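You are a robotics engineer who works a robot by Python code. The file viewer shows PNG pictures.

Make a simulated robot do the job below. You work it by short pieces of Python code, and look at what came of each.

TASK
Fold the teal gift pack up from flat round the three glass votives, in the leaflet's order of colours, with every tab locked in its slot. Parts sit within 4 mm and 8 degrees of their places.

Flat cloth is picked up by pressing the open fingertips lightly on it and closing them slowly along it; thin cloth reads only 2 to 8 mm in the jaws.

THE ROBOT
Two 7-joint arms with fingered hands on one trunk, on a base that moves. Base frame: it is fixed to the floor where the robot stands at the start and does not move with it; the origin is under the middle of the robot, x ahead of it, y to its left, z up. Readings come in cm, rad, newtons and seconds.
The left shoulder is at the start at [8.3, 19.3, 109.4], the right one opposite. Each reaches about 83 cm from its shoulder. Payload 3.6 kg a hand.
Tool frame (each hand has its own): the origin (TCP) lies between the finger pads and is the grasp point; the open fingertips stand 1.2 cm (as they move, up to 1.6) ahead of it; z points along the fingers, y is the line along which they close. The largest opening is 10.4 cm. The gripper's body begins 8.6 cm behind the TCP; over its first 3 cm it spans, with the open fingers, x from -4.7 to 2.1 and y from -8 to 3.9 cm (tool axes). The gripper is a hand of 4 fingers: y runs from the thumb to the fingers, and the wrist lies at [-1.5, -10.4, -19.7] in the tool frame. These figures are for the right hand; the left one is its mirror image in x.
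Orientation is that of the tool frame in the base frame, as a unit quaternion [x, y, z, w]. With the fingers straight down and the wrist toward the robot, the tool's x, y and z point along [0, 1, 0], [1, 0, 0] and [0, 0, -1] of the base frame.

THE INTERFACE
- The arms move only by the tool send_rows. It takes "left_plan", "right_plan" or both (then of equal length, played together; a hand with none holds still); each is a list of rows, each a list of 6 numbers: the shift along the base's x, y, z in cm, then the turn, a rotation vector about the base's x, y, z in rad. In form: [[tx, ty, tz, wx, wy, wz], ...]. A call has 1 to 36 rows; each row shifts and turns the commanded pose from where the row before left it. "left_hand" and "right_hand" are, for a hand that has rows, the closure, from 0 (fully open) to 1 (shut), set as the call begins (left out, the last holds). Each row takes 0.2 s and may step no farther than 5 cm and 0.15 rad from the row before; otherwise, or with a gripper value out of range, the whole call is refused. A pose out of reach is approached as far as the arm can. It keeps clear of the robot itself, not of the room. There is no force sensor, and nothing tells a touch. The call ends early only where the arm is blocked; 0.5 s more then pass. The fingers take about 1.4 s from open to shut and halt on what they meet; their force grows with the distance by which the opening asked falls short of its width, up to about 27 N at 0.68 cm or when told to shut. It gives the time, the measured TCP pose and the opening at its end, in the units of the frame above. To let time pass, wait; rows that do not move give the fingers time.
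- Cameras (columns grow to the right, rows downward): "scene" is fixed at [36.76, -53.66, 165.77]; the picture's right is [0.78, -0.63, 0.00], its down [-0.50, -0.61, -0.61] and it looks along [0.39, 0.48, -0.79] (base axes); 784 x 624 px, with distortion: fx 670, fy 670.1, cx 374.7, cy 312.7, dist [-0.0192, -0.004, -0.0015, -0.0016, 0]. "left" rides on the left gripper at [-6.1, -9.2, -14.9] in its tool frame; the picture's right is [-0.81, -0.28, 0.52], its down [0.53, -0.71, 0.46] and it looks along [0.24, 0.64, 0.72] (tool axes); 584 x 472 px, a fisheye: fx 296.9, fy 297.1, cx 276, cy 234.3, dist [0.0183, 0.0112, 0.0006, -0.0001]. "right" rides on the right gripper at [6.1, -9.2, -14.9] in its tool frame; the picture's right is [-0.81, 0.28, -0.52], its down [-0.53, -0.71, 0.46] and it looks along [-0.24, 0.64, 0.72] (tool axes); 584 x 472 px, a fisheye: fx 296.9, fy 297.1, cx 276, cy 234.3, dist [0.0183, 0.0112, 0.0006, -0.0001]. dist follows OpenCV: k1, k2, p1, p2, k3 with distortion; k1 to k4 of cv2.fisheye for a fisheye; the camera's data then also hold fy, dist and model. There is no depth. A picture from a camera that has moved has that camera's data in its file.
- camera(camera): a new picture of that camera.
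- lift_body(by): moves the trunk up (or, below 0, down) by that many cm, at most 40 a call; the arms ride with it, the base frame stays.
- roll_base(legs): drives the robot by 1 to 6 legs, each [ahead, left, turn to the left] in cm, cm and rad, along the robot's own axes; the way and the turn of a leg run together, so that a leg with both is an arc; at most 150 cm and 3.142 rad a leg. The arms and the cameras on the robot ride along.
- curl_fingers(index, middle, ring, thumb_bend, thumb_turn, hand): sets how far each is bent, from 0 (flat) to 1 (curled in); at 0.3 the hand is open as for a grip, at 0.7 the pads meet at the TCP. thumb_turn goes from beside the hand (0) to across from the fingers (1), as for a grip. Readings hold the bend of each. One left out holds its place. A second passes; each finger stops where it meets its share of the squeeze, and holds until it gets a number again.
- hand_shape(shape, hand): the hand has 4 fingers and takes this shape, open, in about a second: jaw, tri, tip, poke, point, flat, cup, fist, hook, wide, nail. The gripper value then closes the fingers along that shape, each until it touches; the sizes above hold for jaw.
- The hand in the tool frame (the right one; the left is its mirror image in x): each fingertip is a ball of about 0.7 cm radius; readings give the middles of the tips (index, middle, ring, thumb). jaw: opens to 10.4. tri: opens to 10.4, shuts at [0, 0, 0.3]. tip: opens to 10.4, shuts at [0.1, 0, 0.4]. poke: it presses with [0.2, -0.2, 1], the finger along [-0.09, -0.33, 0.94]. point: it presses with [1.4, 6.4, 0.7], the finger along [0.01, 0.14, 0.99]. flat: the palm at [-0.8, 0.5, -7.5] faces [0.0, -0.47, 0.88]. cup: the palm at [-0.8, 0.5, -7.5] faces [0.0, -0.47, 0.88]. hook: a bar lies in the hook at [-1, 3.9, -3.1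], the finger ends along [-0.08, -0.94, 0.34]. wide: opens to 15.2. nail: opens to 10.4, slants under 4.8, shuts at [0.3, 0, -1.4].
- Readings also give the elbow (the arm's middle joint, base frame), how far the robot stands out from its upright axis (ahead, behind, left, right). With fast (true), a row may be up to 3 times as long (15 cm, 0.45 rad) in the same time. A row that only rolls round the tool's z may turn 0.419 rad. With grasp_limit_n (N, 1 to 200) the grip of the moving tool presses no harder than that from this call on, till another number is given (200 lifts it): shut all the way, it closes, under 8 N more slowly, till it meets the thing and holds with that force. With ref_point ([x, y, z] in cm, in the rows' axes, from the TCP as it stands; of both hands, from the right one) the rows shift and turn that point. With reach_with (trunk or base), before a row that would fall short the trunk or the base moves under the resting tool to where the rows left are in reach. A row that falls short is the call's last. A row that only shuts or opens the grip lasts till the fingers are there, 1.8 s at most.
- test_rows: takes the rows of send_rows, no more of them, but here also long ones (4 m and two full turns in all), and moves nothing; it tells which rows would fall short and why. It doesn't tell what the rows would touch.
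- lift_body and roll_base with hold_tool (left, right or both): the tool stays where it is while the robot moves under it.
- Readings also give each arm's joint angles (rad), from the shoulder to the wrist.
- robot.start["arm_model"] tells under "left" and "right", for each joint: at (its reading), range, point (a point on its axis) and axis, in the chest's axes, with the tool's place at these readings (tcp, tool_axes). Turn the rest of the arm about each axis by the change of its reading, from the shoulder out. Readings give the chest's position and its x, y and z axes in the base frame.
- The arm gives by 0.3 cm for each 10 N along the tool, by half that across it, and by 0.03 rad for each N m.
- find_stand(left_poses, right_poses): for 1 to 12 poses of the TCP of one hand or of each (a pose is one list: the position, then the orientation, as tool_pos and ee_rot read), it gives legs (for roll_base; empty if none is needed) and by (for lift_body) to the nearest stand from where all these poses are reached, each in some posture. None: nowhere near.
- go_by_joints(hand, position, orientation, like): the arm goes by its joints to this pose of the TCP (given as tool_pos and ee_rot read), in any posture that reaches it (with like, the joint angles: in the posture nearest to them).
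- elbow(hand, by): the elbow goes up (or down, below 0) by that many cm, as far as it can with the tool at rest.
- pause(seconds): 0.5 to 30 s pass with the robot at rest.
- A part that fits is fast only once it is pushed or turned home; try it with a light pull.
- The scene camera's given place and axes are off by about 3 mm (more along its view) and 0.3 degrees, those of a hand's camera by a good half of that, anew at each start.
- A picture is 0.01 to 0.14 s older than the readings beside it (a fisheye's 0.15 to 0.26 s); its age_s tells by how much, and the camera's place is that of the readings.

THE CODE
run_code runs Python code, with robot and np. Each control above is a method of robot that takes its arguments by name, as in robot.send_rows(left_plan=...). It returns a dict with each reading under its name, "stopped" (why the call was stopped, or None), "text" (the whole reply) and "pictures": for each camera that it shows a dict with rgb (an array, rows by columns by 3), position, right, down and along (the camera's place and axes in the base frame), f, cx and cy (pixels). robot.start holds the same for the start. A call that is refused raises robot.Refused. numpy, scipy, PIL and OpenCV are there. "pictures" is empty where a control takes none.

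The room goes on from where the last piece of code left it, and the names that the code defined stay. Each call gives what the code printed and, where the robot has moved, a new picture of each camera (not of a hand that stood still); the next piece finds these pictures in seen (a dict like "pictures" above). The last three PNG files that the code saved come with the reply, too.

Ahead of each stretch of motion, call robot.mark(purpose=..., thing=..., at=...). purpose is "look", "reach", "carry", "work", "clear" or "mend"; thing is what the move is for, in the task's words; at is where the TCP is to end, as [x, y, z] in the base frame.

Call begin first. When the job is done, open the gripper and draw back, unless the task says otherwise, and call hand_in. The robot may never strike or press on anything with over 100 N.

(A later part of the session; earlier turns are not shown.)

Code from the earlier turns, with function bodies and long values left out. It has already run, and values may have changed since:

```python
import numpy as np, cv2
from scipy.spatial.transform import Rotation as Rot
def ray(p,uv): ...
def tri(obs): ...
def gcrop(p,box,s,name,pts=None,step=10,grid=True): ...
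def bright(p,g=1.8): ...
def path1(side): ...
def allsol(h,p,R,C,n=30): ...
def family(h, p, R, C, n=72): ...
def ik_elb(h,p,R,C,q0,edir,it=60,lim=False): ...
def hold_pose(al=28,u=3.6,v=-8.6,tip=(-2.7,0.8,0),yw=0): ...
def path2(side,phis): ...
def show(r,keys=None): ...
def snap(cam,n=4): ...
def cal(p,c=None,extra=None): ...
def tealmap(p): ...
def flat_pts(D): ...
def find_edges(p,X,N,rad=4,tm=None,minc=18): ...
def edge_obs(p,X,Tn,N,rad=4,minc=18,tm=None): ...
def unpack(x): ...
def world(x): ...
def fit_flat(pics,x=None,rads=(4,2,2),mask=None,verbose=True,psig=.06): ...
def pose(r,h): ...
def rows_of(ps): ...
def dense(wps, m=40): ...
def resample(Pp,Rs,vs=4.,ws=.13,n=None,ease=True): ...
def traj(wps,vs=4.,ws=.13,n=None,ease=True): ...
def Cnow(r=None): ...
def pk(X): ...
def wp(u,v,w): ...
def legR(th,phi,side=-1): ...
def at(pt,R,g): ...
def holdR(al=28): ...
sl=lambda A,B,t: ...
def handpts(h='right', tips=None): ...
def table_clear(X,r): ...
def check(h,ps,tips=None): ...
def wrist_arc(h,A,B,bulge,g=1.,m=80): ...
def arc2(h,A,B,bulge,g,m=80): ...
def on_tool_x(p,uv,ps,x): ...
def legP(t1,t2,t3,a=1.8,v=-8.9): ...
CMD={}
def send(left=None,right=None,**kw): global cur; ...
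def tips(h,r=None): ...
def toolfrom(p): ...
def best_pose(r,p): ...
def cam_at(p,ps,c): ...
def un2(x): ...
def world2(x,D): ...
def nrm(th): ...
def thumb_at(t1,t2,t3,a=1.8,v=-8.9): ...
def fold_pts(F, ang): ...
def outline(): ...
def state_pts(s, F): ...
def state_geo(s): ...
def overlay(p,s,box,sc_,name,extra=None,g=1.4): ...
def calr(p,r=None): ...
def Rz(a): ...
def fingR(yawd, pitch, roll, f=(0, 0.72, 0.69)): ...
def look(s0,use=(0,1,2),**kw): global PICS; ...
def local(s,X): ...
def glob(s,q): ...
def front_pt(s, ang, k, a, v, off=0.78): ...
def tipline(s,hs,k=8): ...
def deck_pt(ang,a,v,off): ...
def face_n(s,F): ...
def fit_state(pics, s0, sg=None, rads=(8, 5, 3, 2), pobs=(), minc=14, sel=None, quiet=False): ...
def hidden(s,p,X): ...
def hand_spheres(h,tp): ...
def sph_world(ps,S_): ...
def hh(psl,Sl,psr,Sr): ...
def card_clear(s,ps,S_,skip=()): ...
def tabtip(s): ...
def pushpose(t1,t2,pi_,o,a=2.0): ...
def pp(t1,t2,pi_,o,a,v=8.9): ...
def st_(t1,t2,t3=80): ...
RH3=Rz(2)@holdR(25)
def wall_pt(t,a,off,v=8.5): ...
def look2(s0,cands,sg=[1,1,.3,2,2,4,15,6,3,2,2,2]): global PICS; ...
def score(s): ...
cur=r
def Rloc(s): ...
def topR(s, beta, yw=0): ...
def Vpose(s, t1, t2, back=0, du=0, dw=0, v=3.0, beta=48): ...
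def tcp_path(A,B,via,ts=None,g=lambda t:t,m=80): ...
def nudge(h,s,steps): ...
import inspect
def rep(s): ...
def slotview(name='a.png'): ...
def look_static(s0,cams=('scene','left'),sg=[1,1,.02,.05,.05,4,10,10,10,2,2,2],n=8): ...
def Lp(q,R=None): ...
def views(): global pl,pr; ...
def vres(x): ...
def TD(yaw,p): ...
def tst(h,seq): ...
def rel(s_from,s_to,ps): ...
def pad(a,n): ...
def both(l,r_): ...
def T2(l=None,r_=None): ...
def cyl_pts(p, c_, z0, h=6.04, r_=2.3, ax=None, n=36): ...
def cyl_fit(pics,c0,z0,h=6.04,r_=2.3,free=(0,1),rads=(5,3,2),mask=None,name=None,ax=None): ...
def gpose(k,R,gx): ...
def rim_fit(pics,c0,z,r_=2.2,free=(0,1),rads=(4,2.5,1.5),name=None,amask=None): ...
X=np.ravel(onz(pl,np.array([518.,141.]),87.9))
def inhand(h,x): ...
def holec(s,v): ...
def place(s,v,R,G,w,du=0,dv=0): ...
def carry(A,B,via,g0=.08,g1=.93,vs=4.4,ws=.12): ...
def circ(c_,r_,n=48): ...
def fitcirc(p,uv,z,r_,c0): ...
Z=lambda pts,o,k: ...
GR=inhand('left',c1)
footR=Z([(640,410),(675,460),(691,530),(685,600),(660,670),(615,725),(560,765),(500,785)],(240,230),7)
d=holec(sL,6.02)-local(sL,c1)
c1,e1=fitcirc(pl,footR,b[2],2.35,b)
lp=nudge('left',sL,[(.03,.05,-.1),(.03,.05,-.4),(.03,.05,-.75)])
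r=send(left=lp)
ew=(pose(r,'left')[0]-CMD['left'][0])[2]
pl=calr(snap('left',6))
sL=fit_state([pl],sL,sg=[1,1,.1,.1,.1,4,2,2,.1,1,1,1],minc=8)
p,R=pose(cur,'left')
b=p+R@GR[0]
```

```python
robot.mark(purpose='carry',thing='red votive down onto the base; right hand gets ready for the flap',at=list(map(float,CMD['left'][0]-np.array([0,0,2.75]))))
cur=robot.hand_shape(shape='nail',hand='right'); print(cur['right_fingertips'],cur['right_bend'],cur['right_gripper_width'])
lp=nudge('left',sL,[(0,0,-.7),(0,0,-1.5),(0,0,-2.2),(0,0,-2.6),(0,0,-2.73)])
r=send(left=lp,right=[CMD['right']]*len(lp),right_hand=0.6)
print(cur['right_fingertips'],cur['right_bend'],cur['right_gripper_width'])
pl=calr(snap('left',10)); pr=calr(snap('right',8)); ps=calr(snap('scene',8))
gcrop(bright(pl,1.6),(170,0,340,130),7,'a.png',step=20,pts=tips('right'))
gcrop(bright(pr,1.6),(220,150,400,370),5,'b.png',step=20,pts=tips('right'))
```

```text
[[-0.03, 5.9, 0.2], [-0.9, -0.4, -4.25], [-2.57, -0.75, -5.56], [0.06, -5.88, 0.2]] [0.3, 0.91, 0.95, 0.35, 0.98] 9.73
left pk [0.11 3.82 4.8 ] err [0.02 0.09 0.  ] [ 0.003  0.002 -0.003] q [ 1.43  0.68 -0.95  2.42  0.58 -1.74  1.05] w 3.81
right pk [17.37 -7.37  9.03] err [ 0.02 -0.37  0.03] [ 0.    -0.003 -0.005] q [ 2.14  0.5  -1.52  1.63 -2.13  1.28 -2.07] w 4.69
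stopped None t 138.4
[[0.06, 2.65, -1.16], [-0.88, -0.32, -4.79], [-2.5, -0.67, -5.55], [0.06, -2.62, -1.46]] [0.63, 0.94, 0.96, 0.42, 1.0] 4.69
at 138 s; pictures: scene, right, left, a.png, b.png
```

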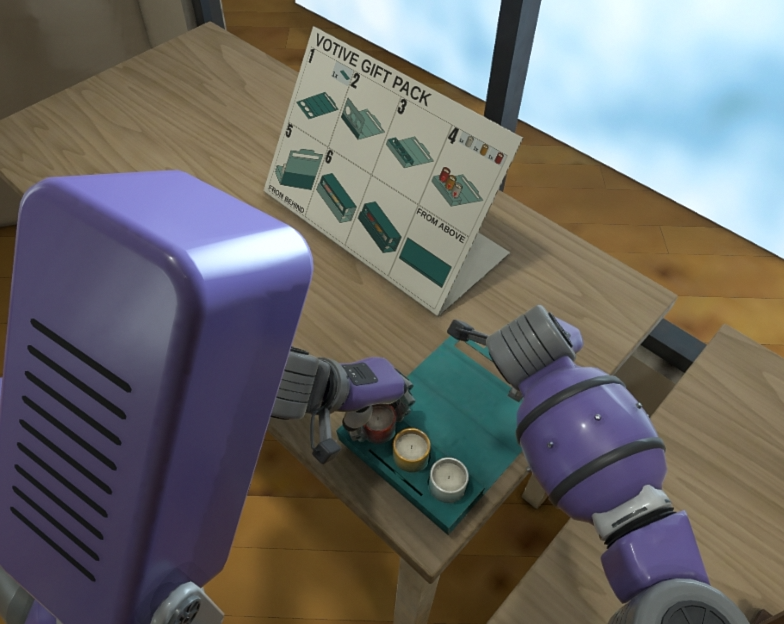

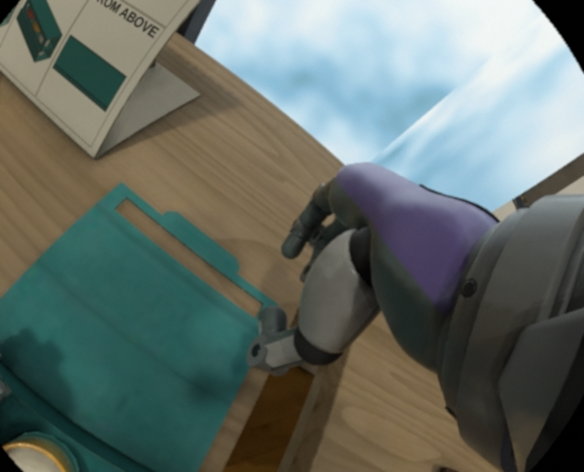

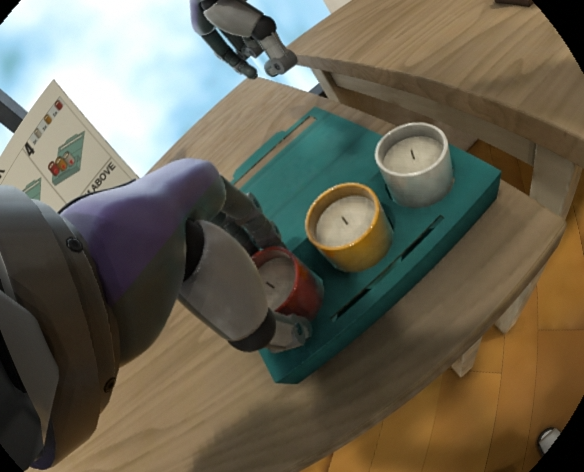

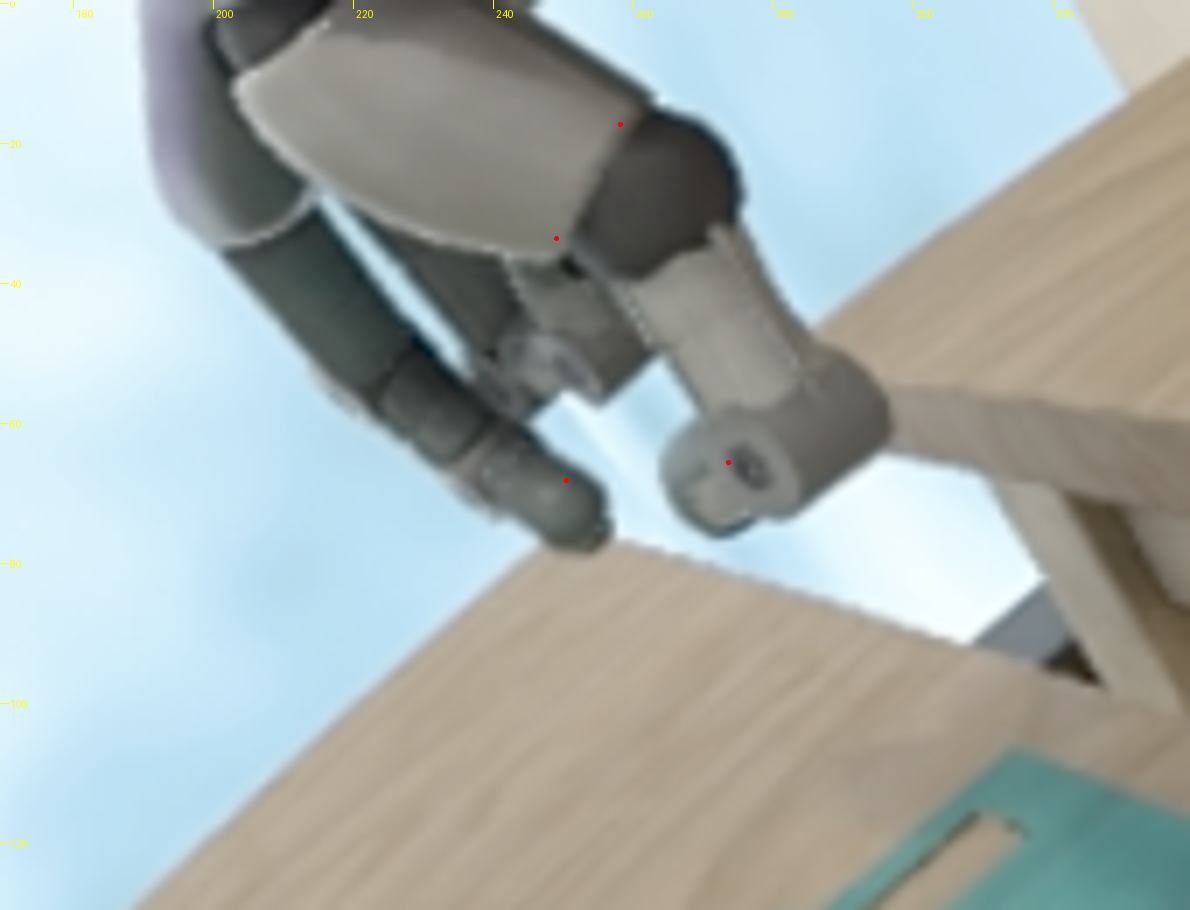

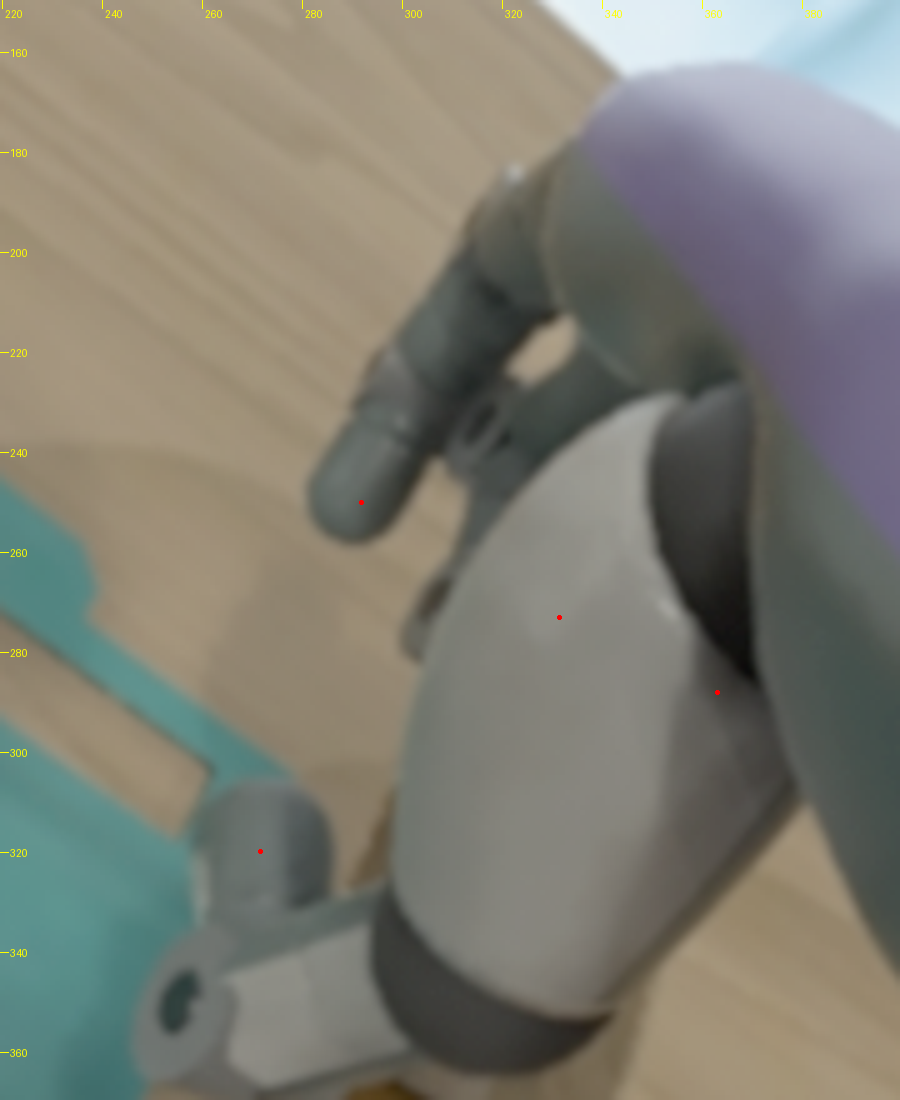

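```python
sP=np.array([-3.65,-2.0,0,0,0,0.3,85,94.5,85,0,0,0.])
gl=np.array([2.8,3.1,0.6]); RHo=Rz(-3)@RH3
gi=np.array([0.06,2.65,-1.16])
def Lq(q,R=None,s=None,g=None): return at(glob(sP if s is None else s,q),RHo if R is None else R,gl if g is None else g)
def Iq(q,beta=5,s=None,yw=0,g=None): s=sP if s is None else s; return at(glob(s,q),topR(s,beta,yw),gi if g is None else g)
L0=CMD['left']; P0=CMD['right']
Lh=Lq((20,8.8,3.2))
lp=[L0]+carry(L0,Lh,[L0[0]+[0,0,2.6],L0[0]+[3,2,4.5]],g0=.15,g1=.97,vs=3,ws=.12)
Ph=Iq((29,3.2,2.6))
rp=carry(P0,Ph,[P0[0]+[3,3,-2]],vs=2.5)
l_,r_=both(lp,[P0]*3+rp); print(len(l_)); T2(l_+[Lq((20,8.8,-.3))],r_+[Iq((29,3.2,.5))])
print(check('left',l_+[Lq((20,8.8,-.3))]))
def flap_pt(th,rad,off,v,H=22.43): 
    a=np.radians(th); return (H+rad*np.cos(a)+off*np.sin(a),v,-.1+rad*np.sin(a)-off*np.cos(a))
arc=[Iq(flap_pt(t,4.1,.8,3.2)) for t in (25,50,75,100,125)]
T2(l_+[Lq((20,8.8,-.3))]*6,r_+[Iq((29,3.2,.5))]+arc)
for pit in (30,45,60):
    a=np.radians(15.7+pit+15); q=(8.18+14.8*np.cos(a),3.2,14.8*np.sin(a))
    print(pit,end=' '); T2([L0,Lh,Lq((6.2,8.9,3.6)),Lq((6.2,8.9,3.6))],[P0,Iq((22.4,3.2,4),0,g=[.1,0,-1.4]),Iq((22.4,3.2,4),0,g=[.1,0,-1.4]),Iq(q,-pit,g=[.1,0,-1.4])])
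```

```text
15
every row is in reach
[(9.4, 6), (9.4, 6), (11.0, 6), (12.3, 6), (12.7, 6), (12.8, 6), (12.3, 6), (11.7, 6), (10.9, 6), (10.0, 6), (9.0, 6), (7.7, 6), (6.2, 6), (5.0, 6), (4.3, 6), (0.8, 6)]
every row is in reach
30 every row is in reach
45 every row is in reach
60 every row is in reach
at 138 s; pictures: scene
```

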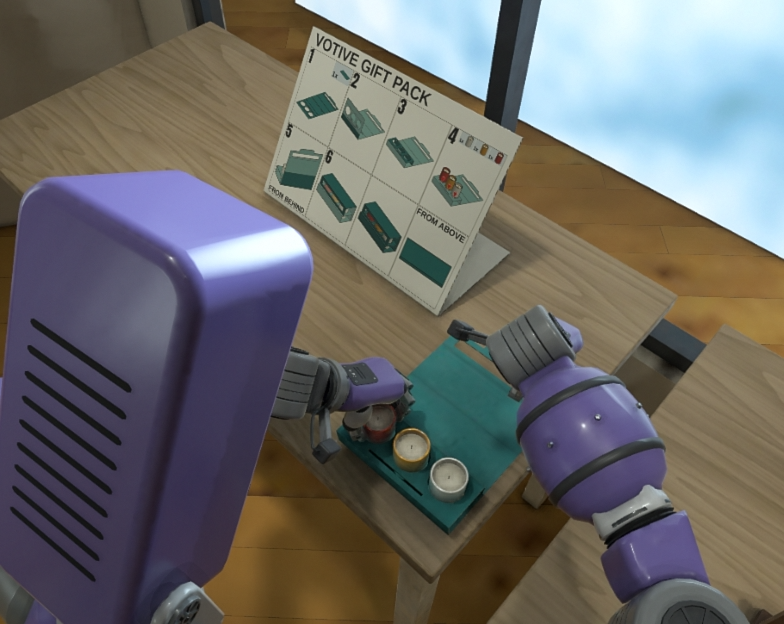

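```python
RHo=Rot.from_rotvec(np.radians(7)*(Rz(-3)@RH3)[:,1]*1).as_matrix()@Rz(-3)@RH3
if RHo[2,2]>RH3[2,2]: RHo=Rot.from_rotvec(-np.radians(7)*(Rz(-3)@RH3)[:,1]).as_matrix()@Rz(-3)@RH3
print(RHo.round(2))
def vot_clear(s,ps,S_):
    X,rr=sph_world(ps,S_); q=local(s,X); out=99
    for v in (-6.02,0,6.02):
        d=np.hypot(np.maximum(np.hypot(q[:,0]-3.9,q[:,1]-v)-2.35,0),np.maximum(q[:,2]-6.05,0))-rr; out=min(out,d.min())
    return round(float(out),1)
Lh=Lq((20,8.8,3.2))
lp=[L0]+carry(L0,Lh,[L0[0]+[0,0,2.8],L0[0]+[3,2,4.7]],g0=.15,g1=.97,vs=3,ws=.12)
S_=hand_spheres('left',[[-.57,4.3,.32],[1.08,4.3,.43],[2.76,4.3,.09],[0,-4.3,.3]])
print([vot_clear(sP,q,S_) for q in lp])
l_,r_=both(lp,[P0]*3+rp); T2(l_,r_)
robot.mark(purpose='reach',thing='lid (left finger holds it) and window flap (right nail)',at=list(map(float,Lh[0])))
r=send(left=l_,right=r_,left_hand=0.32)
cur=robot.hand_shape(shape='fist',hand='left'); print(cur['left_bend'],cur['left_fingertips'])
cur=robot.curl_fingers(ring=0.56,hand='left'); print(cur['left_bend'],cur['left_fingertips'],cur['t'])
s50=look(sP,sg=[1,1,.1,.2,.2,4,3,3,.1,1,1,1])
print(local(s50,tips('left')).round(2),local(s50,tips('right')).round(2))
```

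```text
[[-0.06  0.99  0.09]
 [ 0.53  0.11 -0.84]
 [-0.85 -0.   -0.53]]
[0.8, 0.8, 1.1, 1.5, 1.7, 2.0, 2.1, 2.0, 2.0, 2.3, 3.1, 4.1, 5.0, 5.7]
every row is in reach
left pk [13.25  6.06  5.77] err [ 0.06  0.08 -0.12] [0.003 0.002 0.   ] q [ 1.09  0.72 -0.46  1.78  1.32 -0.84  0.76] w 7.02
right pk [22.72  0.99  1.64] err [ 0.13 -0.29 -0.03] [ 0.    -0.005 -0.004] q [ 2.04  0.07 -1.56  1.   -2.14  1.2  -2.1 ] w 4.09
stopped None t 142.4
[0.97, 0.98, 0.98, 0.87, 0.65] [[-0.61, -0.66, -5.44], [0.9, -0.67, -5.47], [2.48, -1.0, -5.97], [-2.08, 2.1, -2.03]]
[1.0, 1.0, 0.89, 0.85, 0.84] [[-0.59, -0.54, -5.72], [1.01, -0.66, -5.86], [2.61, -0.78, -4.4], [-2.0, 1.79, -1.98]] 145.3
[116, 92, 62] med 0.22 pos [-3.85 -2.1  -0.07] rot [-0.2  0.1  0.7] H [87.6 91.8 85.   0.4  0.4 -0.1]
[[16.75 12.45  9.49]
 [16.66 13.43  8.22]
 [16.54 13.06  6.08]
 [18.97  8.47  8.68]] [[29.47  2.81  2.9 ]
 [26.69  1.87  6.46]
 [26.35  0.25  7.37]
 [23.9   2.88  3.49]]
at 145 s; pictures: scene, right, left
```

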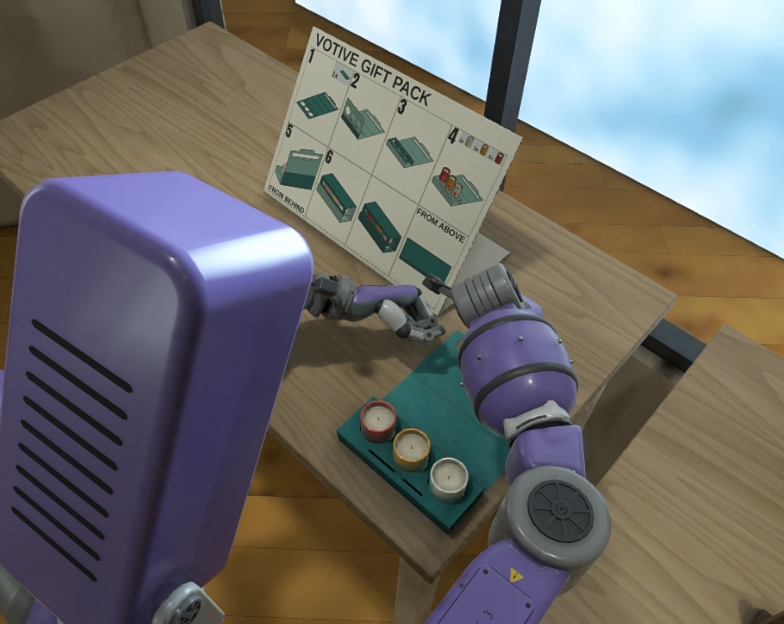

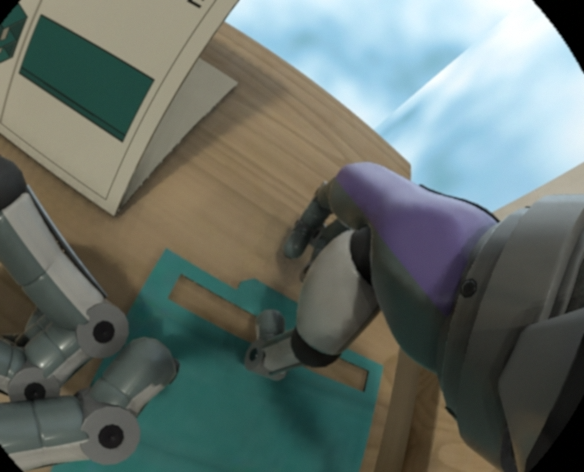

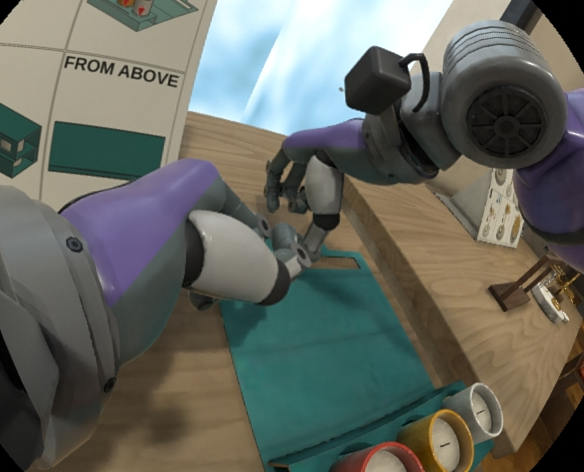

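```python
r=robot.camera(camera='left'); print(r['text'][:1500])
print([ (k,r.get(k)) for k in ('t','left_bend','left_fingertips')])
```

```text
taken
[('t', None), ('left_bend', None), ('left_fingertips', None)]
at 145 s; pictures: none, as the robot has not moved
```

```python
cur=robot.curl_fingers(ring=0.56,hand='left'); print(cur['text'][:1200]); print(cur['left_bend'],cur['left_fingertips'],cur['t'])
```

```text
t: 146.6
left_tool_pos: [77.4, -17.23, 87.84]
left_ee_rot: [0.585, 0.651, -0.323, 0.359]
left_gripper_width: 3.3
left_shape: fingers
left_bend: [1.0, 1.0, 0.77, 0.85, 0.84]
left_fingertips: [[-0.59, -0.54, -5.72], [1.01, -0.66, -5.86], [2.76, 0.47, -2.29], [-2.0, 1.79, -1.98]]
left_joint angles: [1.089, 0.721, -0.456, 1.785, 1.312, -0.84, 0.759]
left_elbow: [38.5, 7.3, 89.61]
right_tool_pos: [87.43, -21.1, 83.7]
right_ee_rot: [0.661, 0.749, -0.032, -0.027]
right_gripper_width: 4.09
right_shape: nail
right_bend: [0.64, 0.93, 0.95, 0.42, 1.0]
right_fingertips: [[0.09, 2.78, -1.34], [-0.88, -0.27, -4.67], [-2.5, -0.67, -5.55], [0.1, -2.82, -1.48]]
right_joint angles: [2.044, 0.068, -1.564, 1.005, -2.136, 1.201, -2.101]
right_elbow: [62.56, -47.28, 106.43]
trunk travel left (down, up): [-32.5, 21.1]
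robot x, y, heading: [21.22, -33.81, 0.127]
stands out: [74.5, 27.9, 46.7, 26.0]
chest position: [27.54, -33.15, 110.4]
chest axes: [[0.8322, 0.1036, -0.5447], [-0.1235, 0.9923, 0.0], [0.5405, 0.0673, 0.8386]]
[1.0, 1.0, 0.77, 0.85, 0.84] [[-0.59, -0.54, -5.72], [1.01, -0.66, -5.86], [2.76, 0.47, -2.29], [-2.0, 1.79, -1.98]] 146.6
at 147 s; pictures: scene
```

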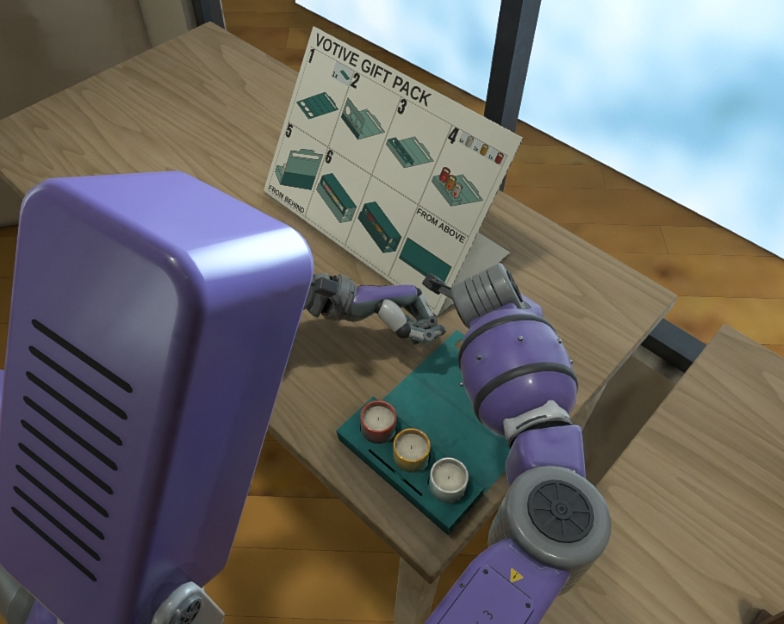

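```python
sP=s50.copy(); sP[2:5]=0; sP[9:]=0
gi=np.array([0.09,2.78,-1.34])
rp=traj([CMD['right'],Iq((28.9,3.3,1.2)),Iq((28.7,3.3,.35))],n=9)
robot.mark(purpose='reach',thing='window flap: nail behind its tab',at=list(map(float,rp[-1][0])))
r=send(right=rp)
print(r['left_bend'],r['left_fingertips'][2],r['right_fingertips'])
print(local(sP,tips('left'))[2].round(2),local(sP,tips('right')).round(2))
pr=calr(snap('right',8)); pl=calr(snap('left',8))
gcrop(bright(pr,1.6),(140,190,360,400),4.5,'b.png',step=20,pts=tips('right'))
```

```text
left pk [13.2   6.06  5.8 ] err [ 0.01  0.07 -0.09] [0.004 0.001 0.001] q [ 1.09  0.72 -0.46  1.78  1.31 -0.84  0.76] w 3.3
right pk [22.22  1.24 -0.55] err [ 0.3  -0.19  0.19] [ 0.004 -0.008 -0.001] q [ 2.01  0.07 -1.59  1.02 -2.17  1.17 -2.07] w 4.14
stopped None t 148.9
[1.0, 1.0, 0.64, 0.85, 0.84] [2.69, 1.87, -0.53] [[0.11, 2.71, -1.33], [-0.88, -0.27, -4.67], [-2.5, -0.67, -5.55], [0.1, -2.82, -1.48]]
[19.07  9.77  3.81] [[28.92  3.12  0.56]
 [26.22  2.13  4.12]
 [25.89  0.51  5.03]
 [23.42  3.12  1.15]]
at 149 s; pictures: scene, right, b.png
```

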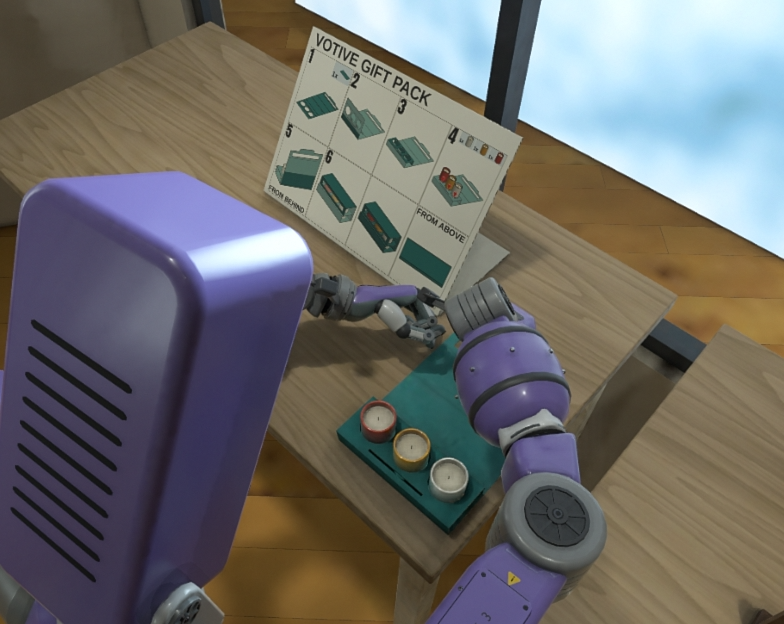

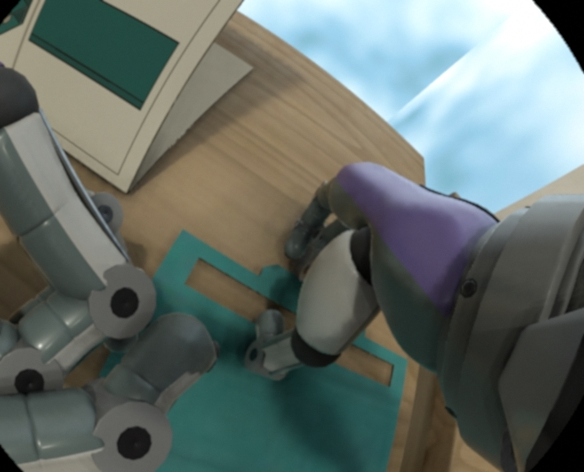

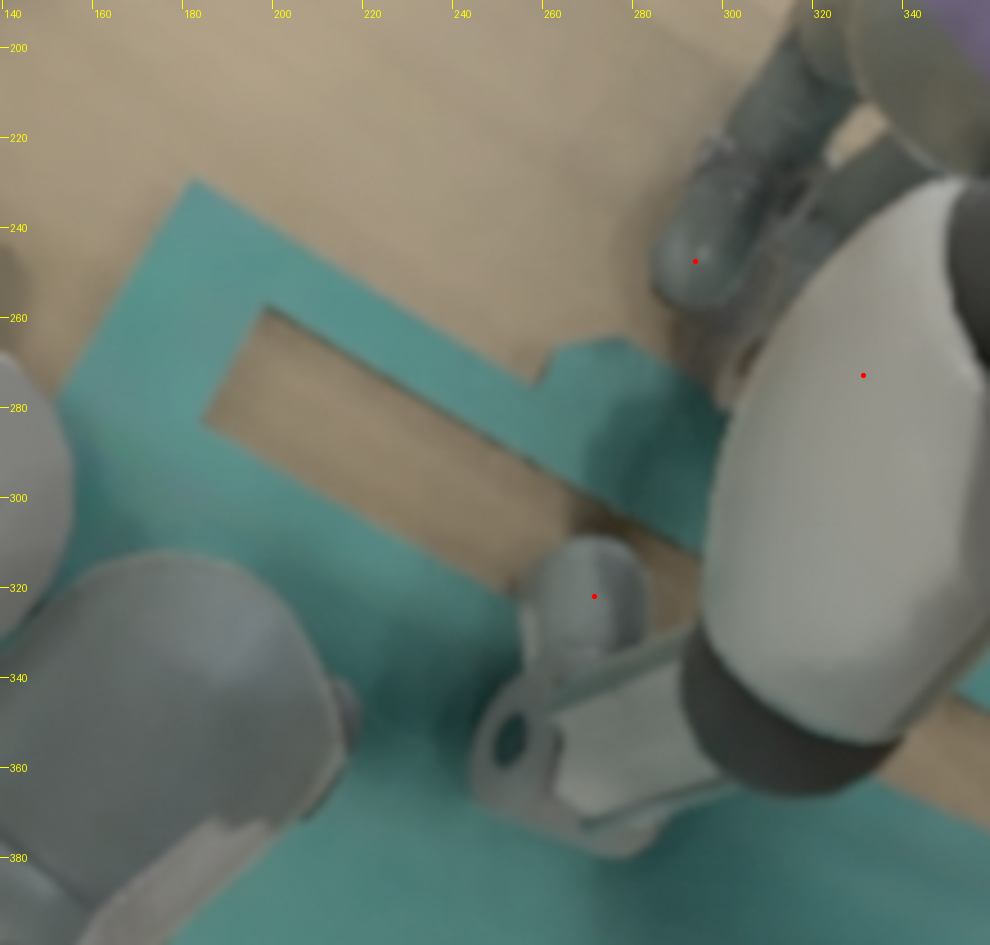

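```python
gl=np.array([2.72,2.6,0.0])
lp=traj([CMD['left'],Lq((19.8,8.7,1.3))],n=5)
robot.mark(purpose='reach',thing='lid: hold it down beside the flap crease',at=list(map(float,Lq((19.8,8.7,-.3))[0])))
r=send(left=lp); gl=np.array(r['left_fingertips'][2]); print(r['left_bend'],gl,local(sP,tips('left'))[2].round(2))
lp=traj([CMD['left'],Lq((19.8,8.7,.7)),Lq((19.8,8.7,-.5))],n=5); print(check('left',lp))
r=send(left=lp); print(r['left_bend'],r['left_fingertips'][2],local(sP,tips('left'))[2].round(2))
s51=look(sP,sg=[1,1,.1,.2,.2,4,3,3,.1,1,1,1])
```

```text
left pk [13.09  5.54  3.53] err [-0.12  0.09 -0.08] [0.004 0.001 0.001] q [ 1.06  0.7  -0.47  1.76  1.3  -0.8   0.72] w 3.3
right pk [22.21  1.29 -0.5 ] err [ 0.29 -0.14  0.24] [ 0.004 -0.008 -0.001] q [ 2.01  0.07 -1.59  1.02 -2.17  1.17 -2.07] w 4.16
stopped None t 150.4
[1.0, 1.0, 0.56, 0.85, 0.84] [2.69 2.62 0.05] [19.7   8.74  1.23]
[(2.8, 6), (2.5, 6), (2.0, 6), (1.5, 6), (1.2, 6), (1.0, 6)]
left pk [13.3   5.54  3.05] err [0.11 0.03 1.24] [ 0.003 -0.027  0.003] q [ 1.03  0.69 -0.47  1.75  1.31 -0.77  0.68] w 3.3
right pk [22.12  1.36 -0.43] err [ 0.2  -0.07  0.31] [ 0.005 -0.009 -0.001] q [ 2.01  0.07 -1.59  1.02 -2.17  1.17 -2.07] w 4.14
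stopped None t 151.8
[1.0, 1.0, 0.57, 0.85, 0.84] [2.61, 2.51, -0.15] [19.86  8.87  0.99]
[98, 90, 58] med 0.24 pos [-3.87 -2.1  -0.08] rot [-0.2  0.   0.7] H [88.4 91.1 85.   0.5  0.3  0.4]
at 152 s; pictures: scene, left
```

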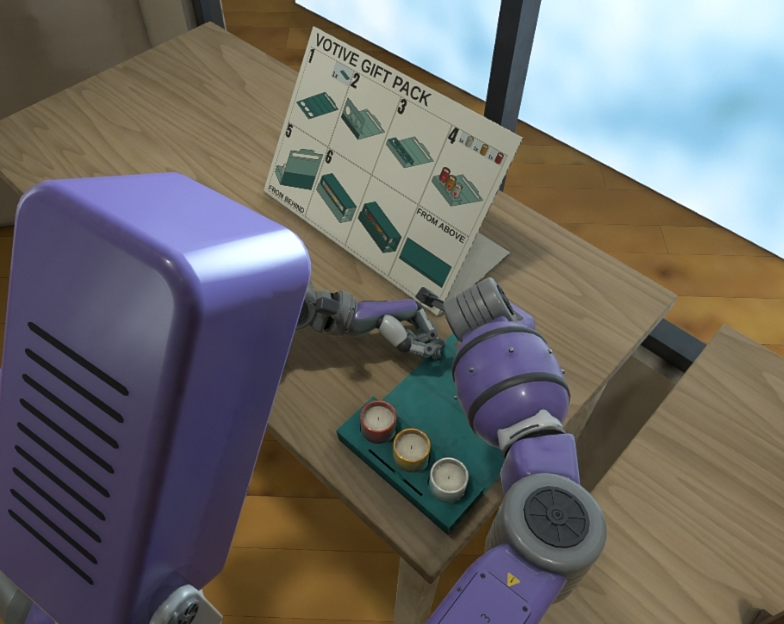

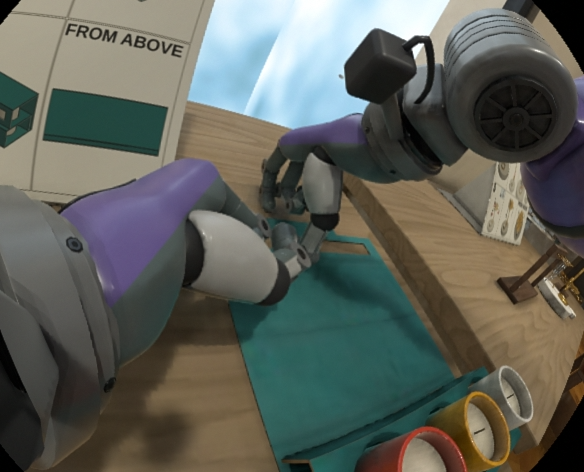

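```python
rp=[CMD['right']]+[Iq((u_,3.2,.38)) for u_ in (28.3,27.9,27.55,27.2,26.95,26.9)]
lp=traj([CMD['left'],Lq((19.8,8.7,0.0))],n=3); l_,r_=both(lp,rp)
robot.mark(purpose='work',thing='window flap: nail under its tab',at=list(map(float,rp[-1][0])))
r=send(left=l_,right=r_)
print(local(sP,tips('right'))[[0,3]].round(2),r['right_fingertips'][0])
s52=look2(sP,[{},{11:8},{11:15}],sg=[1,1,.1,.2,.2,4,3,3,.1,1,1,8])
pr=calr(snap('right',8)); pl=calr(snap('left',8))
gcrop(bright(pr,1.6),(140,190,360,400),4.5,'b.png',step=20)
gcrop(bright(pl,1.6),(240,170,400,280),6,'a.png',step=20)
```

```text
left pk [13.34  5.44  3.08] err [ 0.15 -0.07  0.77] [ 0.004 -0.019  0.002] q [ 1.04  0.7  -0.47  1.75  1.31 -0.78  0.68] w 3.3
right pk [20.55  1.16 -0.16] err [ 0.43 -0.15  0.55] [ 0.004 -0.01   0.   ] q [ 2.01  0.12 -1.6   1.15 -2.19  1.21 -2.  ] w 4.6
stopped None t 153.5
[[27.59  3.05  0.89]
 [21.67  3.05  1.5 ]] [0.1, 3.06, -1.29]
score 224 pos [-4.2  -1.47 -0.03] rot [-0.1  0.1 -1.2] H [84.  93.3 85.   0.1  0.2  0.4]
at 154 s; pictures: scene, right, b.png, a.png
```

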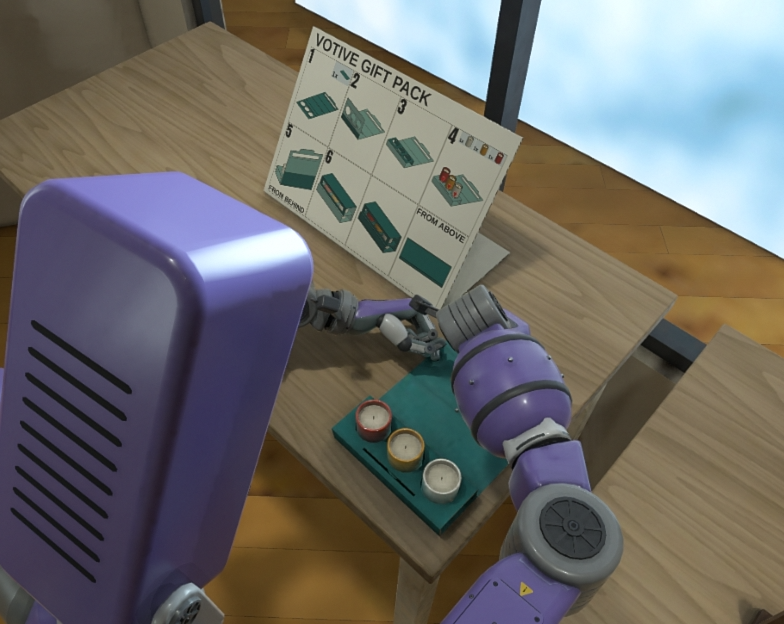

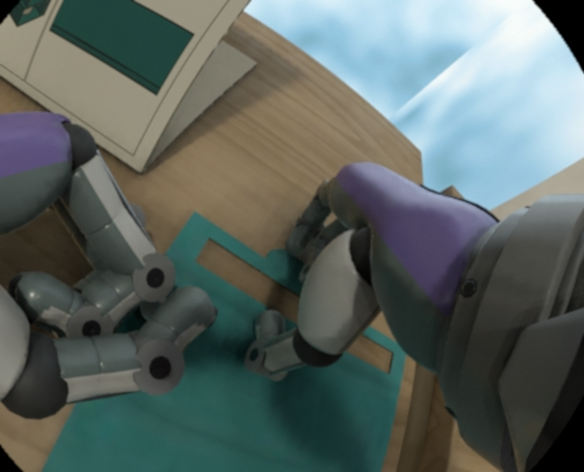

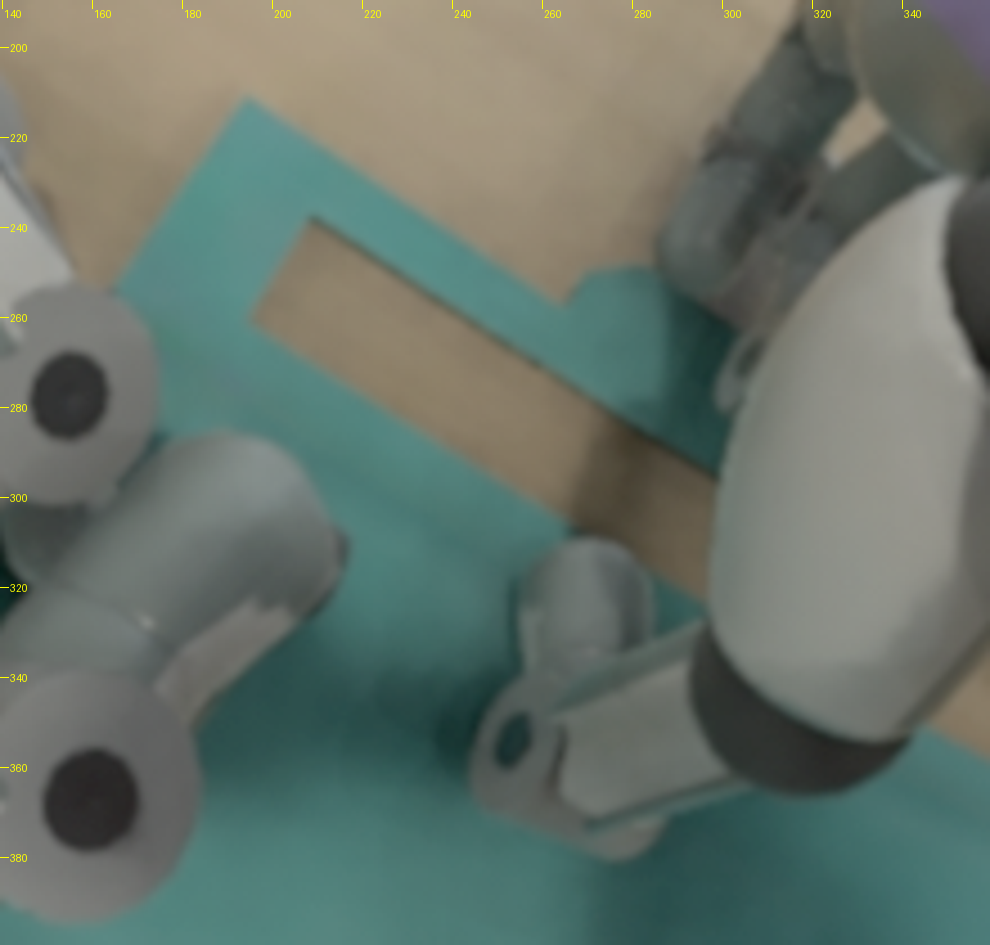

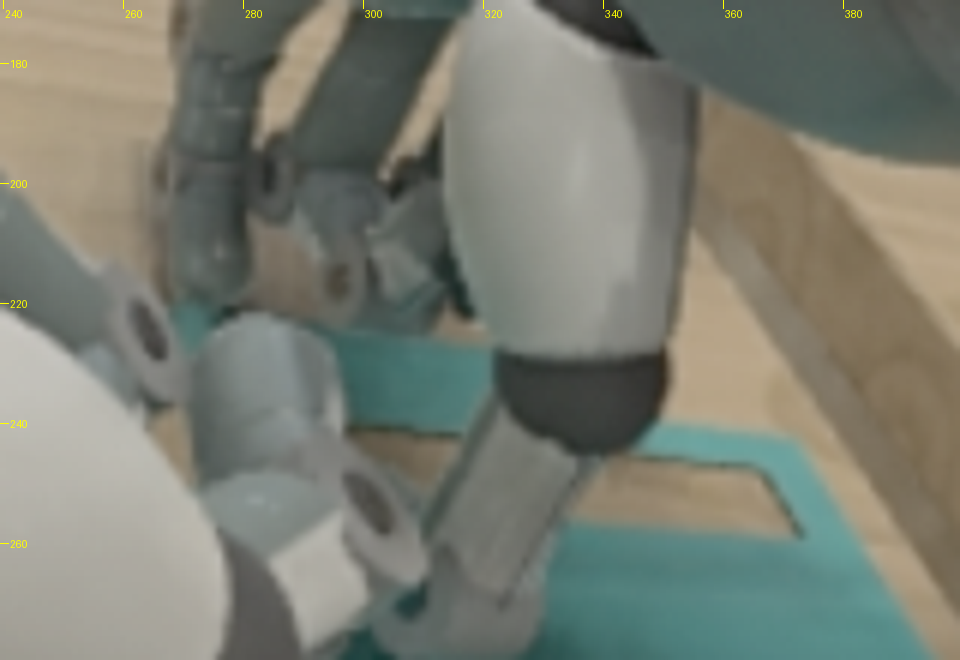

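```python
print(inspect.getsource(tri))
p,R=pose(cur,'left')
X=tri([pr,pl],[np.array([160.,367.]),np.array([301.,254.])]); print(X)
```

```text
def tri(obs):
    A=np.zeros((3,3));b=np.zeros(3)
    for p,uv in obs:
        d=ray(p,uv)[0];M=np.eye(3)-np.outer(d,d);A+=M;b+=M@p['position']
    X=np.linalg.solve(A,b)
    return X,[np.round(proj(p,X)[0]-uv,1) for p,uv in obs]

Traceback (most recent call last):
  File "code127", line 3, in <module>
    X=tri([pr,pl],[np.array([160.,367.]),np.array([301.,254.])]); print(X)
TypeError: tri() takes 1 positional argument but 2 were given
at 154 s; pictures: none, as the robot has not moved
```

```python
ps=calr(snap('scene',10)); s53=fit_state([ps,pl],s52,sg=[1,1,.03,.1,.1,4,3,3,.1,1,1,1])
overlay(ps,s53,(320,380,500,545),5.5,'a.png')
gcrop(bright(pl,1.8),(260,350,545,472),4,'b.png',step=20)
```

```text
[106, 83] med 0.11 pos [-4.13 -1.45 -0.02] rot [-0.1  0.1 -1.2] H [82.3 94.8 85.   0.1 -0.1  0.2]
at 154 s; pictures: a.png, b.png
```

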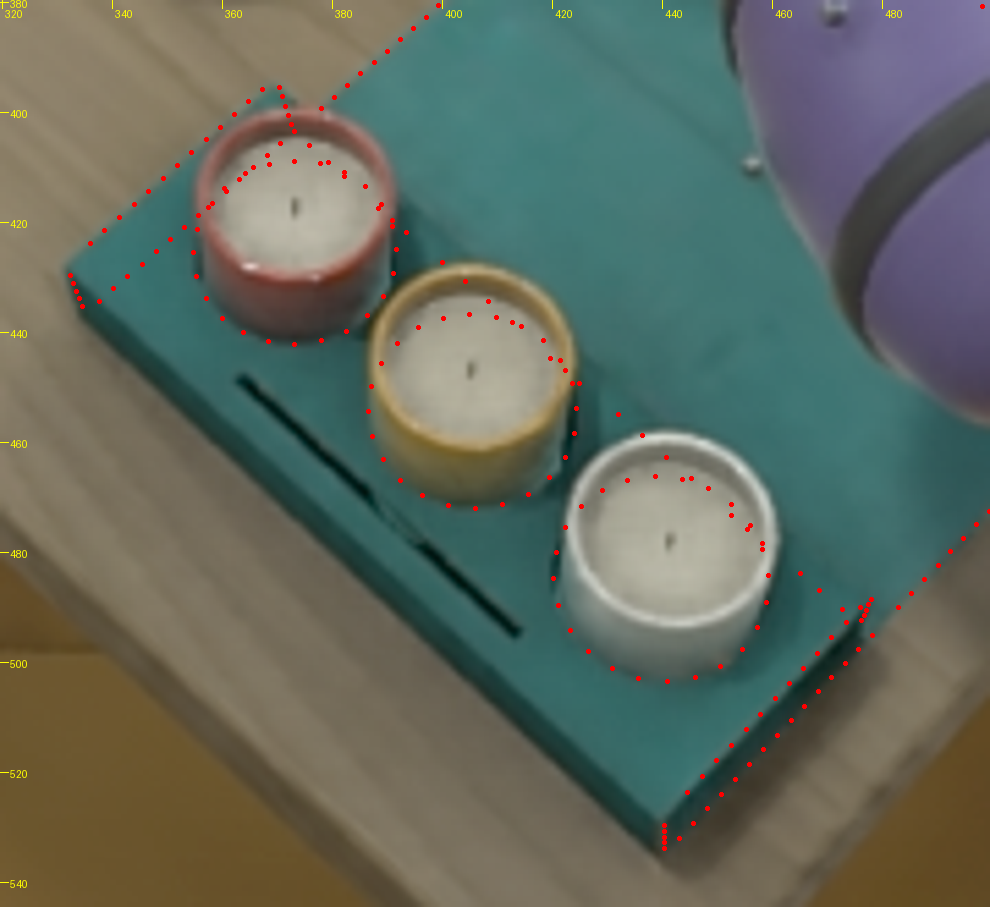

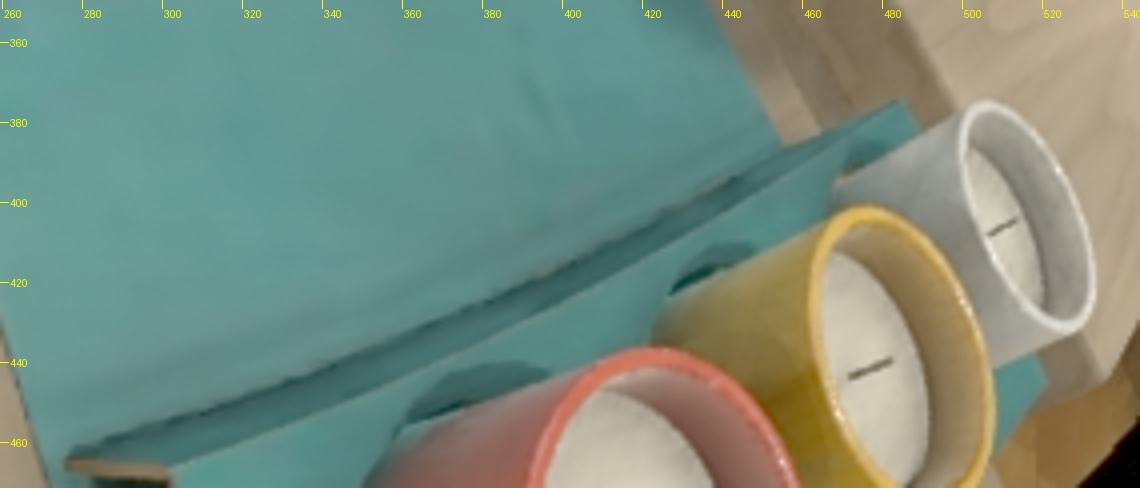

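```python
pl=calr(snap('left',20)); gcrop(bright(pl,1.8),(255,440,325,472),16,'a.png',step=5)
def onv(p,uv,s,v):
    o=local(s,p['position']); d=ray(p,np.array(uv,float))[0]@Rloc(s); return o+d*(v-o[1])/d[1]
print(local(s53,pl['position']))
for uv in [(275.5,465),(302,469.5),(268.5,460),(271.3,470)]: print(uv,onv(pl,uv,s53,9.81).round(2))
p,R=pose(cur,'left')
X,e=tri([(pr,np.array([160.,367.])),(pl,np.array([301.,254.]))]); print((X-p)@R,e)
X,e=tri([(pr,np.array([155.,277.])),(pl,np.array([265.,225.]))]); print((X-p)@R,e)
```

```text
[ 7.497 16.875 15.993]
(275.5, 465) [7.31 9.81 0.66]
(302, 469.5) [6.79 9.81 3.16]
(268.5, 460) [ 7.68  9.81 -0.01]
(271.3, 470) [ 7.1   9.81 -0.04]
[-2.577 -0.439 -2.364] [array([-0.6, -1.7]), array([0.8, 0.5])]
[-1.555  1.931 -3.409] [array([0.1, 0.3]), array([-0.1, -0.1])]
at 154 s; pictures: a.png
```

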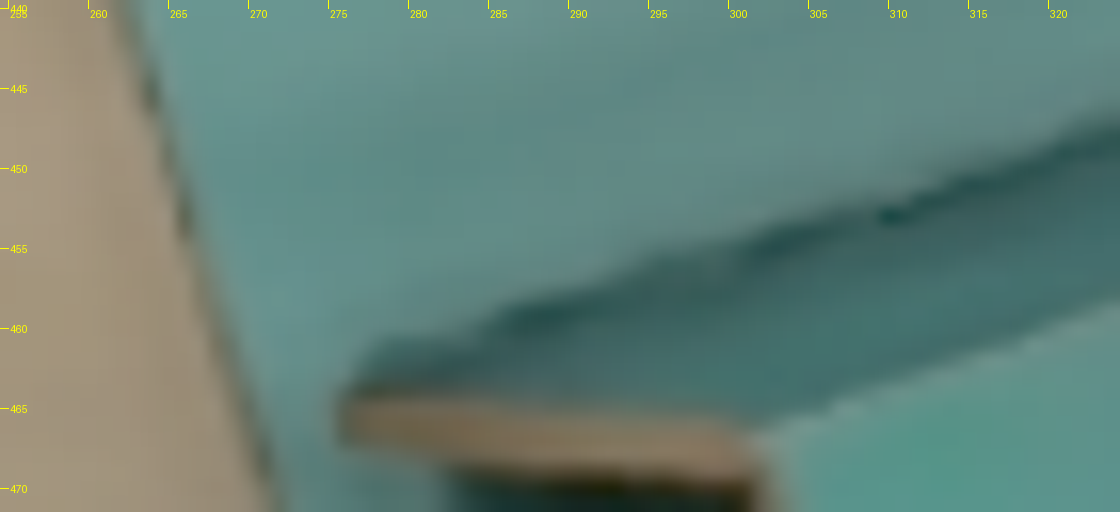

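```python
sP=np.array([-4.15,-1.46,0,0,0,-1.2,84,95.3,83,0,0,0.])
def left_sph(r=None):
    r=cur if r is None else r
    S_=hand_spheres('left',r['left_fingertips'])[:-12]
    th=np.array([(-.3,-3,-10,1.7),(-1.2,-3.2,-4.6,1.3),(-1.8,-.45,-2.2,1.0),(-2.0,1.79,-1.98,.8)])
    T_=np.concatenate([np.linspace(a,b,4) for a,b in zip(th[:-1],th[1:])])
    return np.r_[S_,T_]
SL=left_sph(); n0=len(handpts('right'))+1
gl=np.array([2.69,2.62,0.05])
RT=Rz(-12)@RH3
L0=CMD['left']
wl=[L0,Lq((19.3,9.3,2.2)),Lq((13,11.6,2.6),sl(RHo,RT,.3) if False else RHo),Lq((5,12,1.8),RT),Lq((1.9,11.0,1.15),RT),Lq((1.5,9.8,1.1),RT),Lq((1.45,8.9,1.1),RT)]
lp=traj(wl,vs=2.6,ws=.1)
for q in lp: print(local(sP,q[0]+q[1]@gl).round(1),vot_clear(sP,q,SL),card_clear(sP,q,SL),check('left',[q]))
lift=[Lq((1.45,8.9-.4*t,1.1+2.5*t),RT) for t in (.25,.5,.75,1)]
T2(lp+lift)
```

```text
[19.8  8.7  0. ] 7.4 (-0.7, 41) [(1.5, 6)]
[19.6  9.   1.4] 7.5 (0.7, 41) [(2.9, 6)]
[18.1 10.   2.4] 6.8 (1.7, 41) [(3.9, 6)]
[15.8 10.8  2.5] 5.8 (2.1, 41) [(4.0, 6)]
[13.6 11.5  2.6] 4.9 (2.4, 41) [(4.1, 6)]
[11.2 11.7  2.5] 3.8 (2.5, 41) [(3.9, 6)]
[ 8.9 11.9  2.3] 3.1 (1.8, 41) [(3.5, 6)]
[ 6.6 12.   2. ] 3.0 (1.5, 41) [(3.0, 6)]
[ 4.3 12.   1.7] 2.9 (1.9, 41) [(2.5, 6)]
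[ 2.1 11.2  1.2] 2.6 (1.2, 41) [(2.0, 6)]
[1.5 9.7 1.1] 1.6 (0.4, 41) [(1.9, 6)]
[1.5 8.9 1.1] 1.0 (0.2, 25) [(1.9, 6)]
every row is in reach
at 154 s; pictures: scene
```

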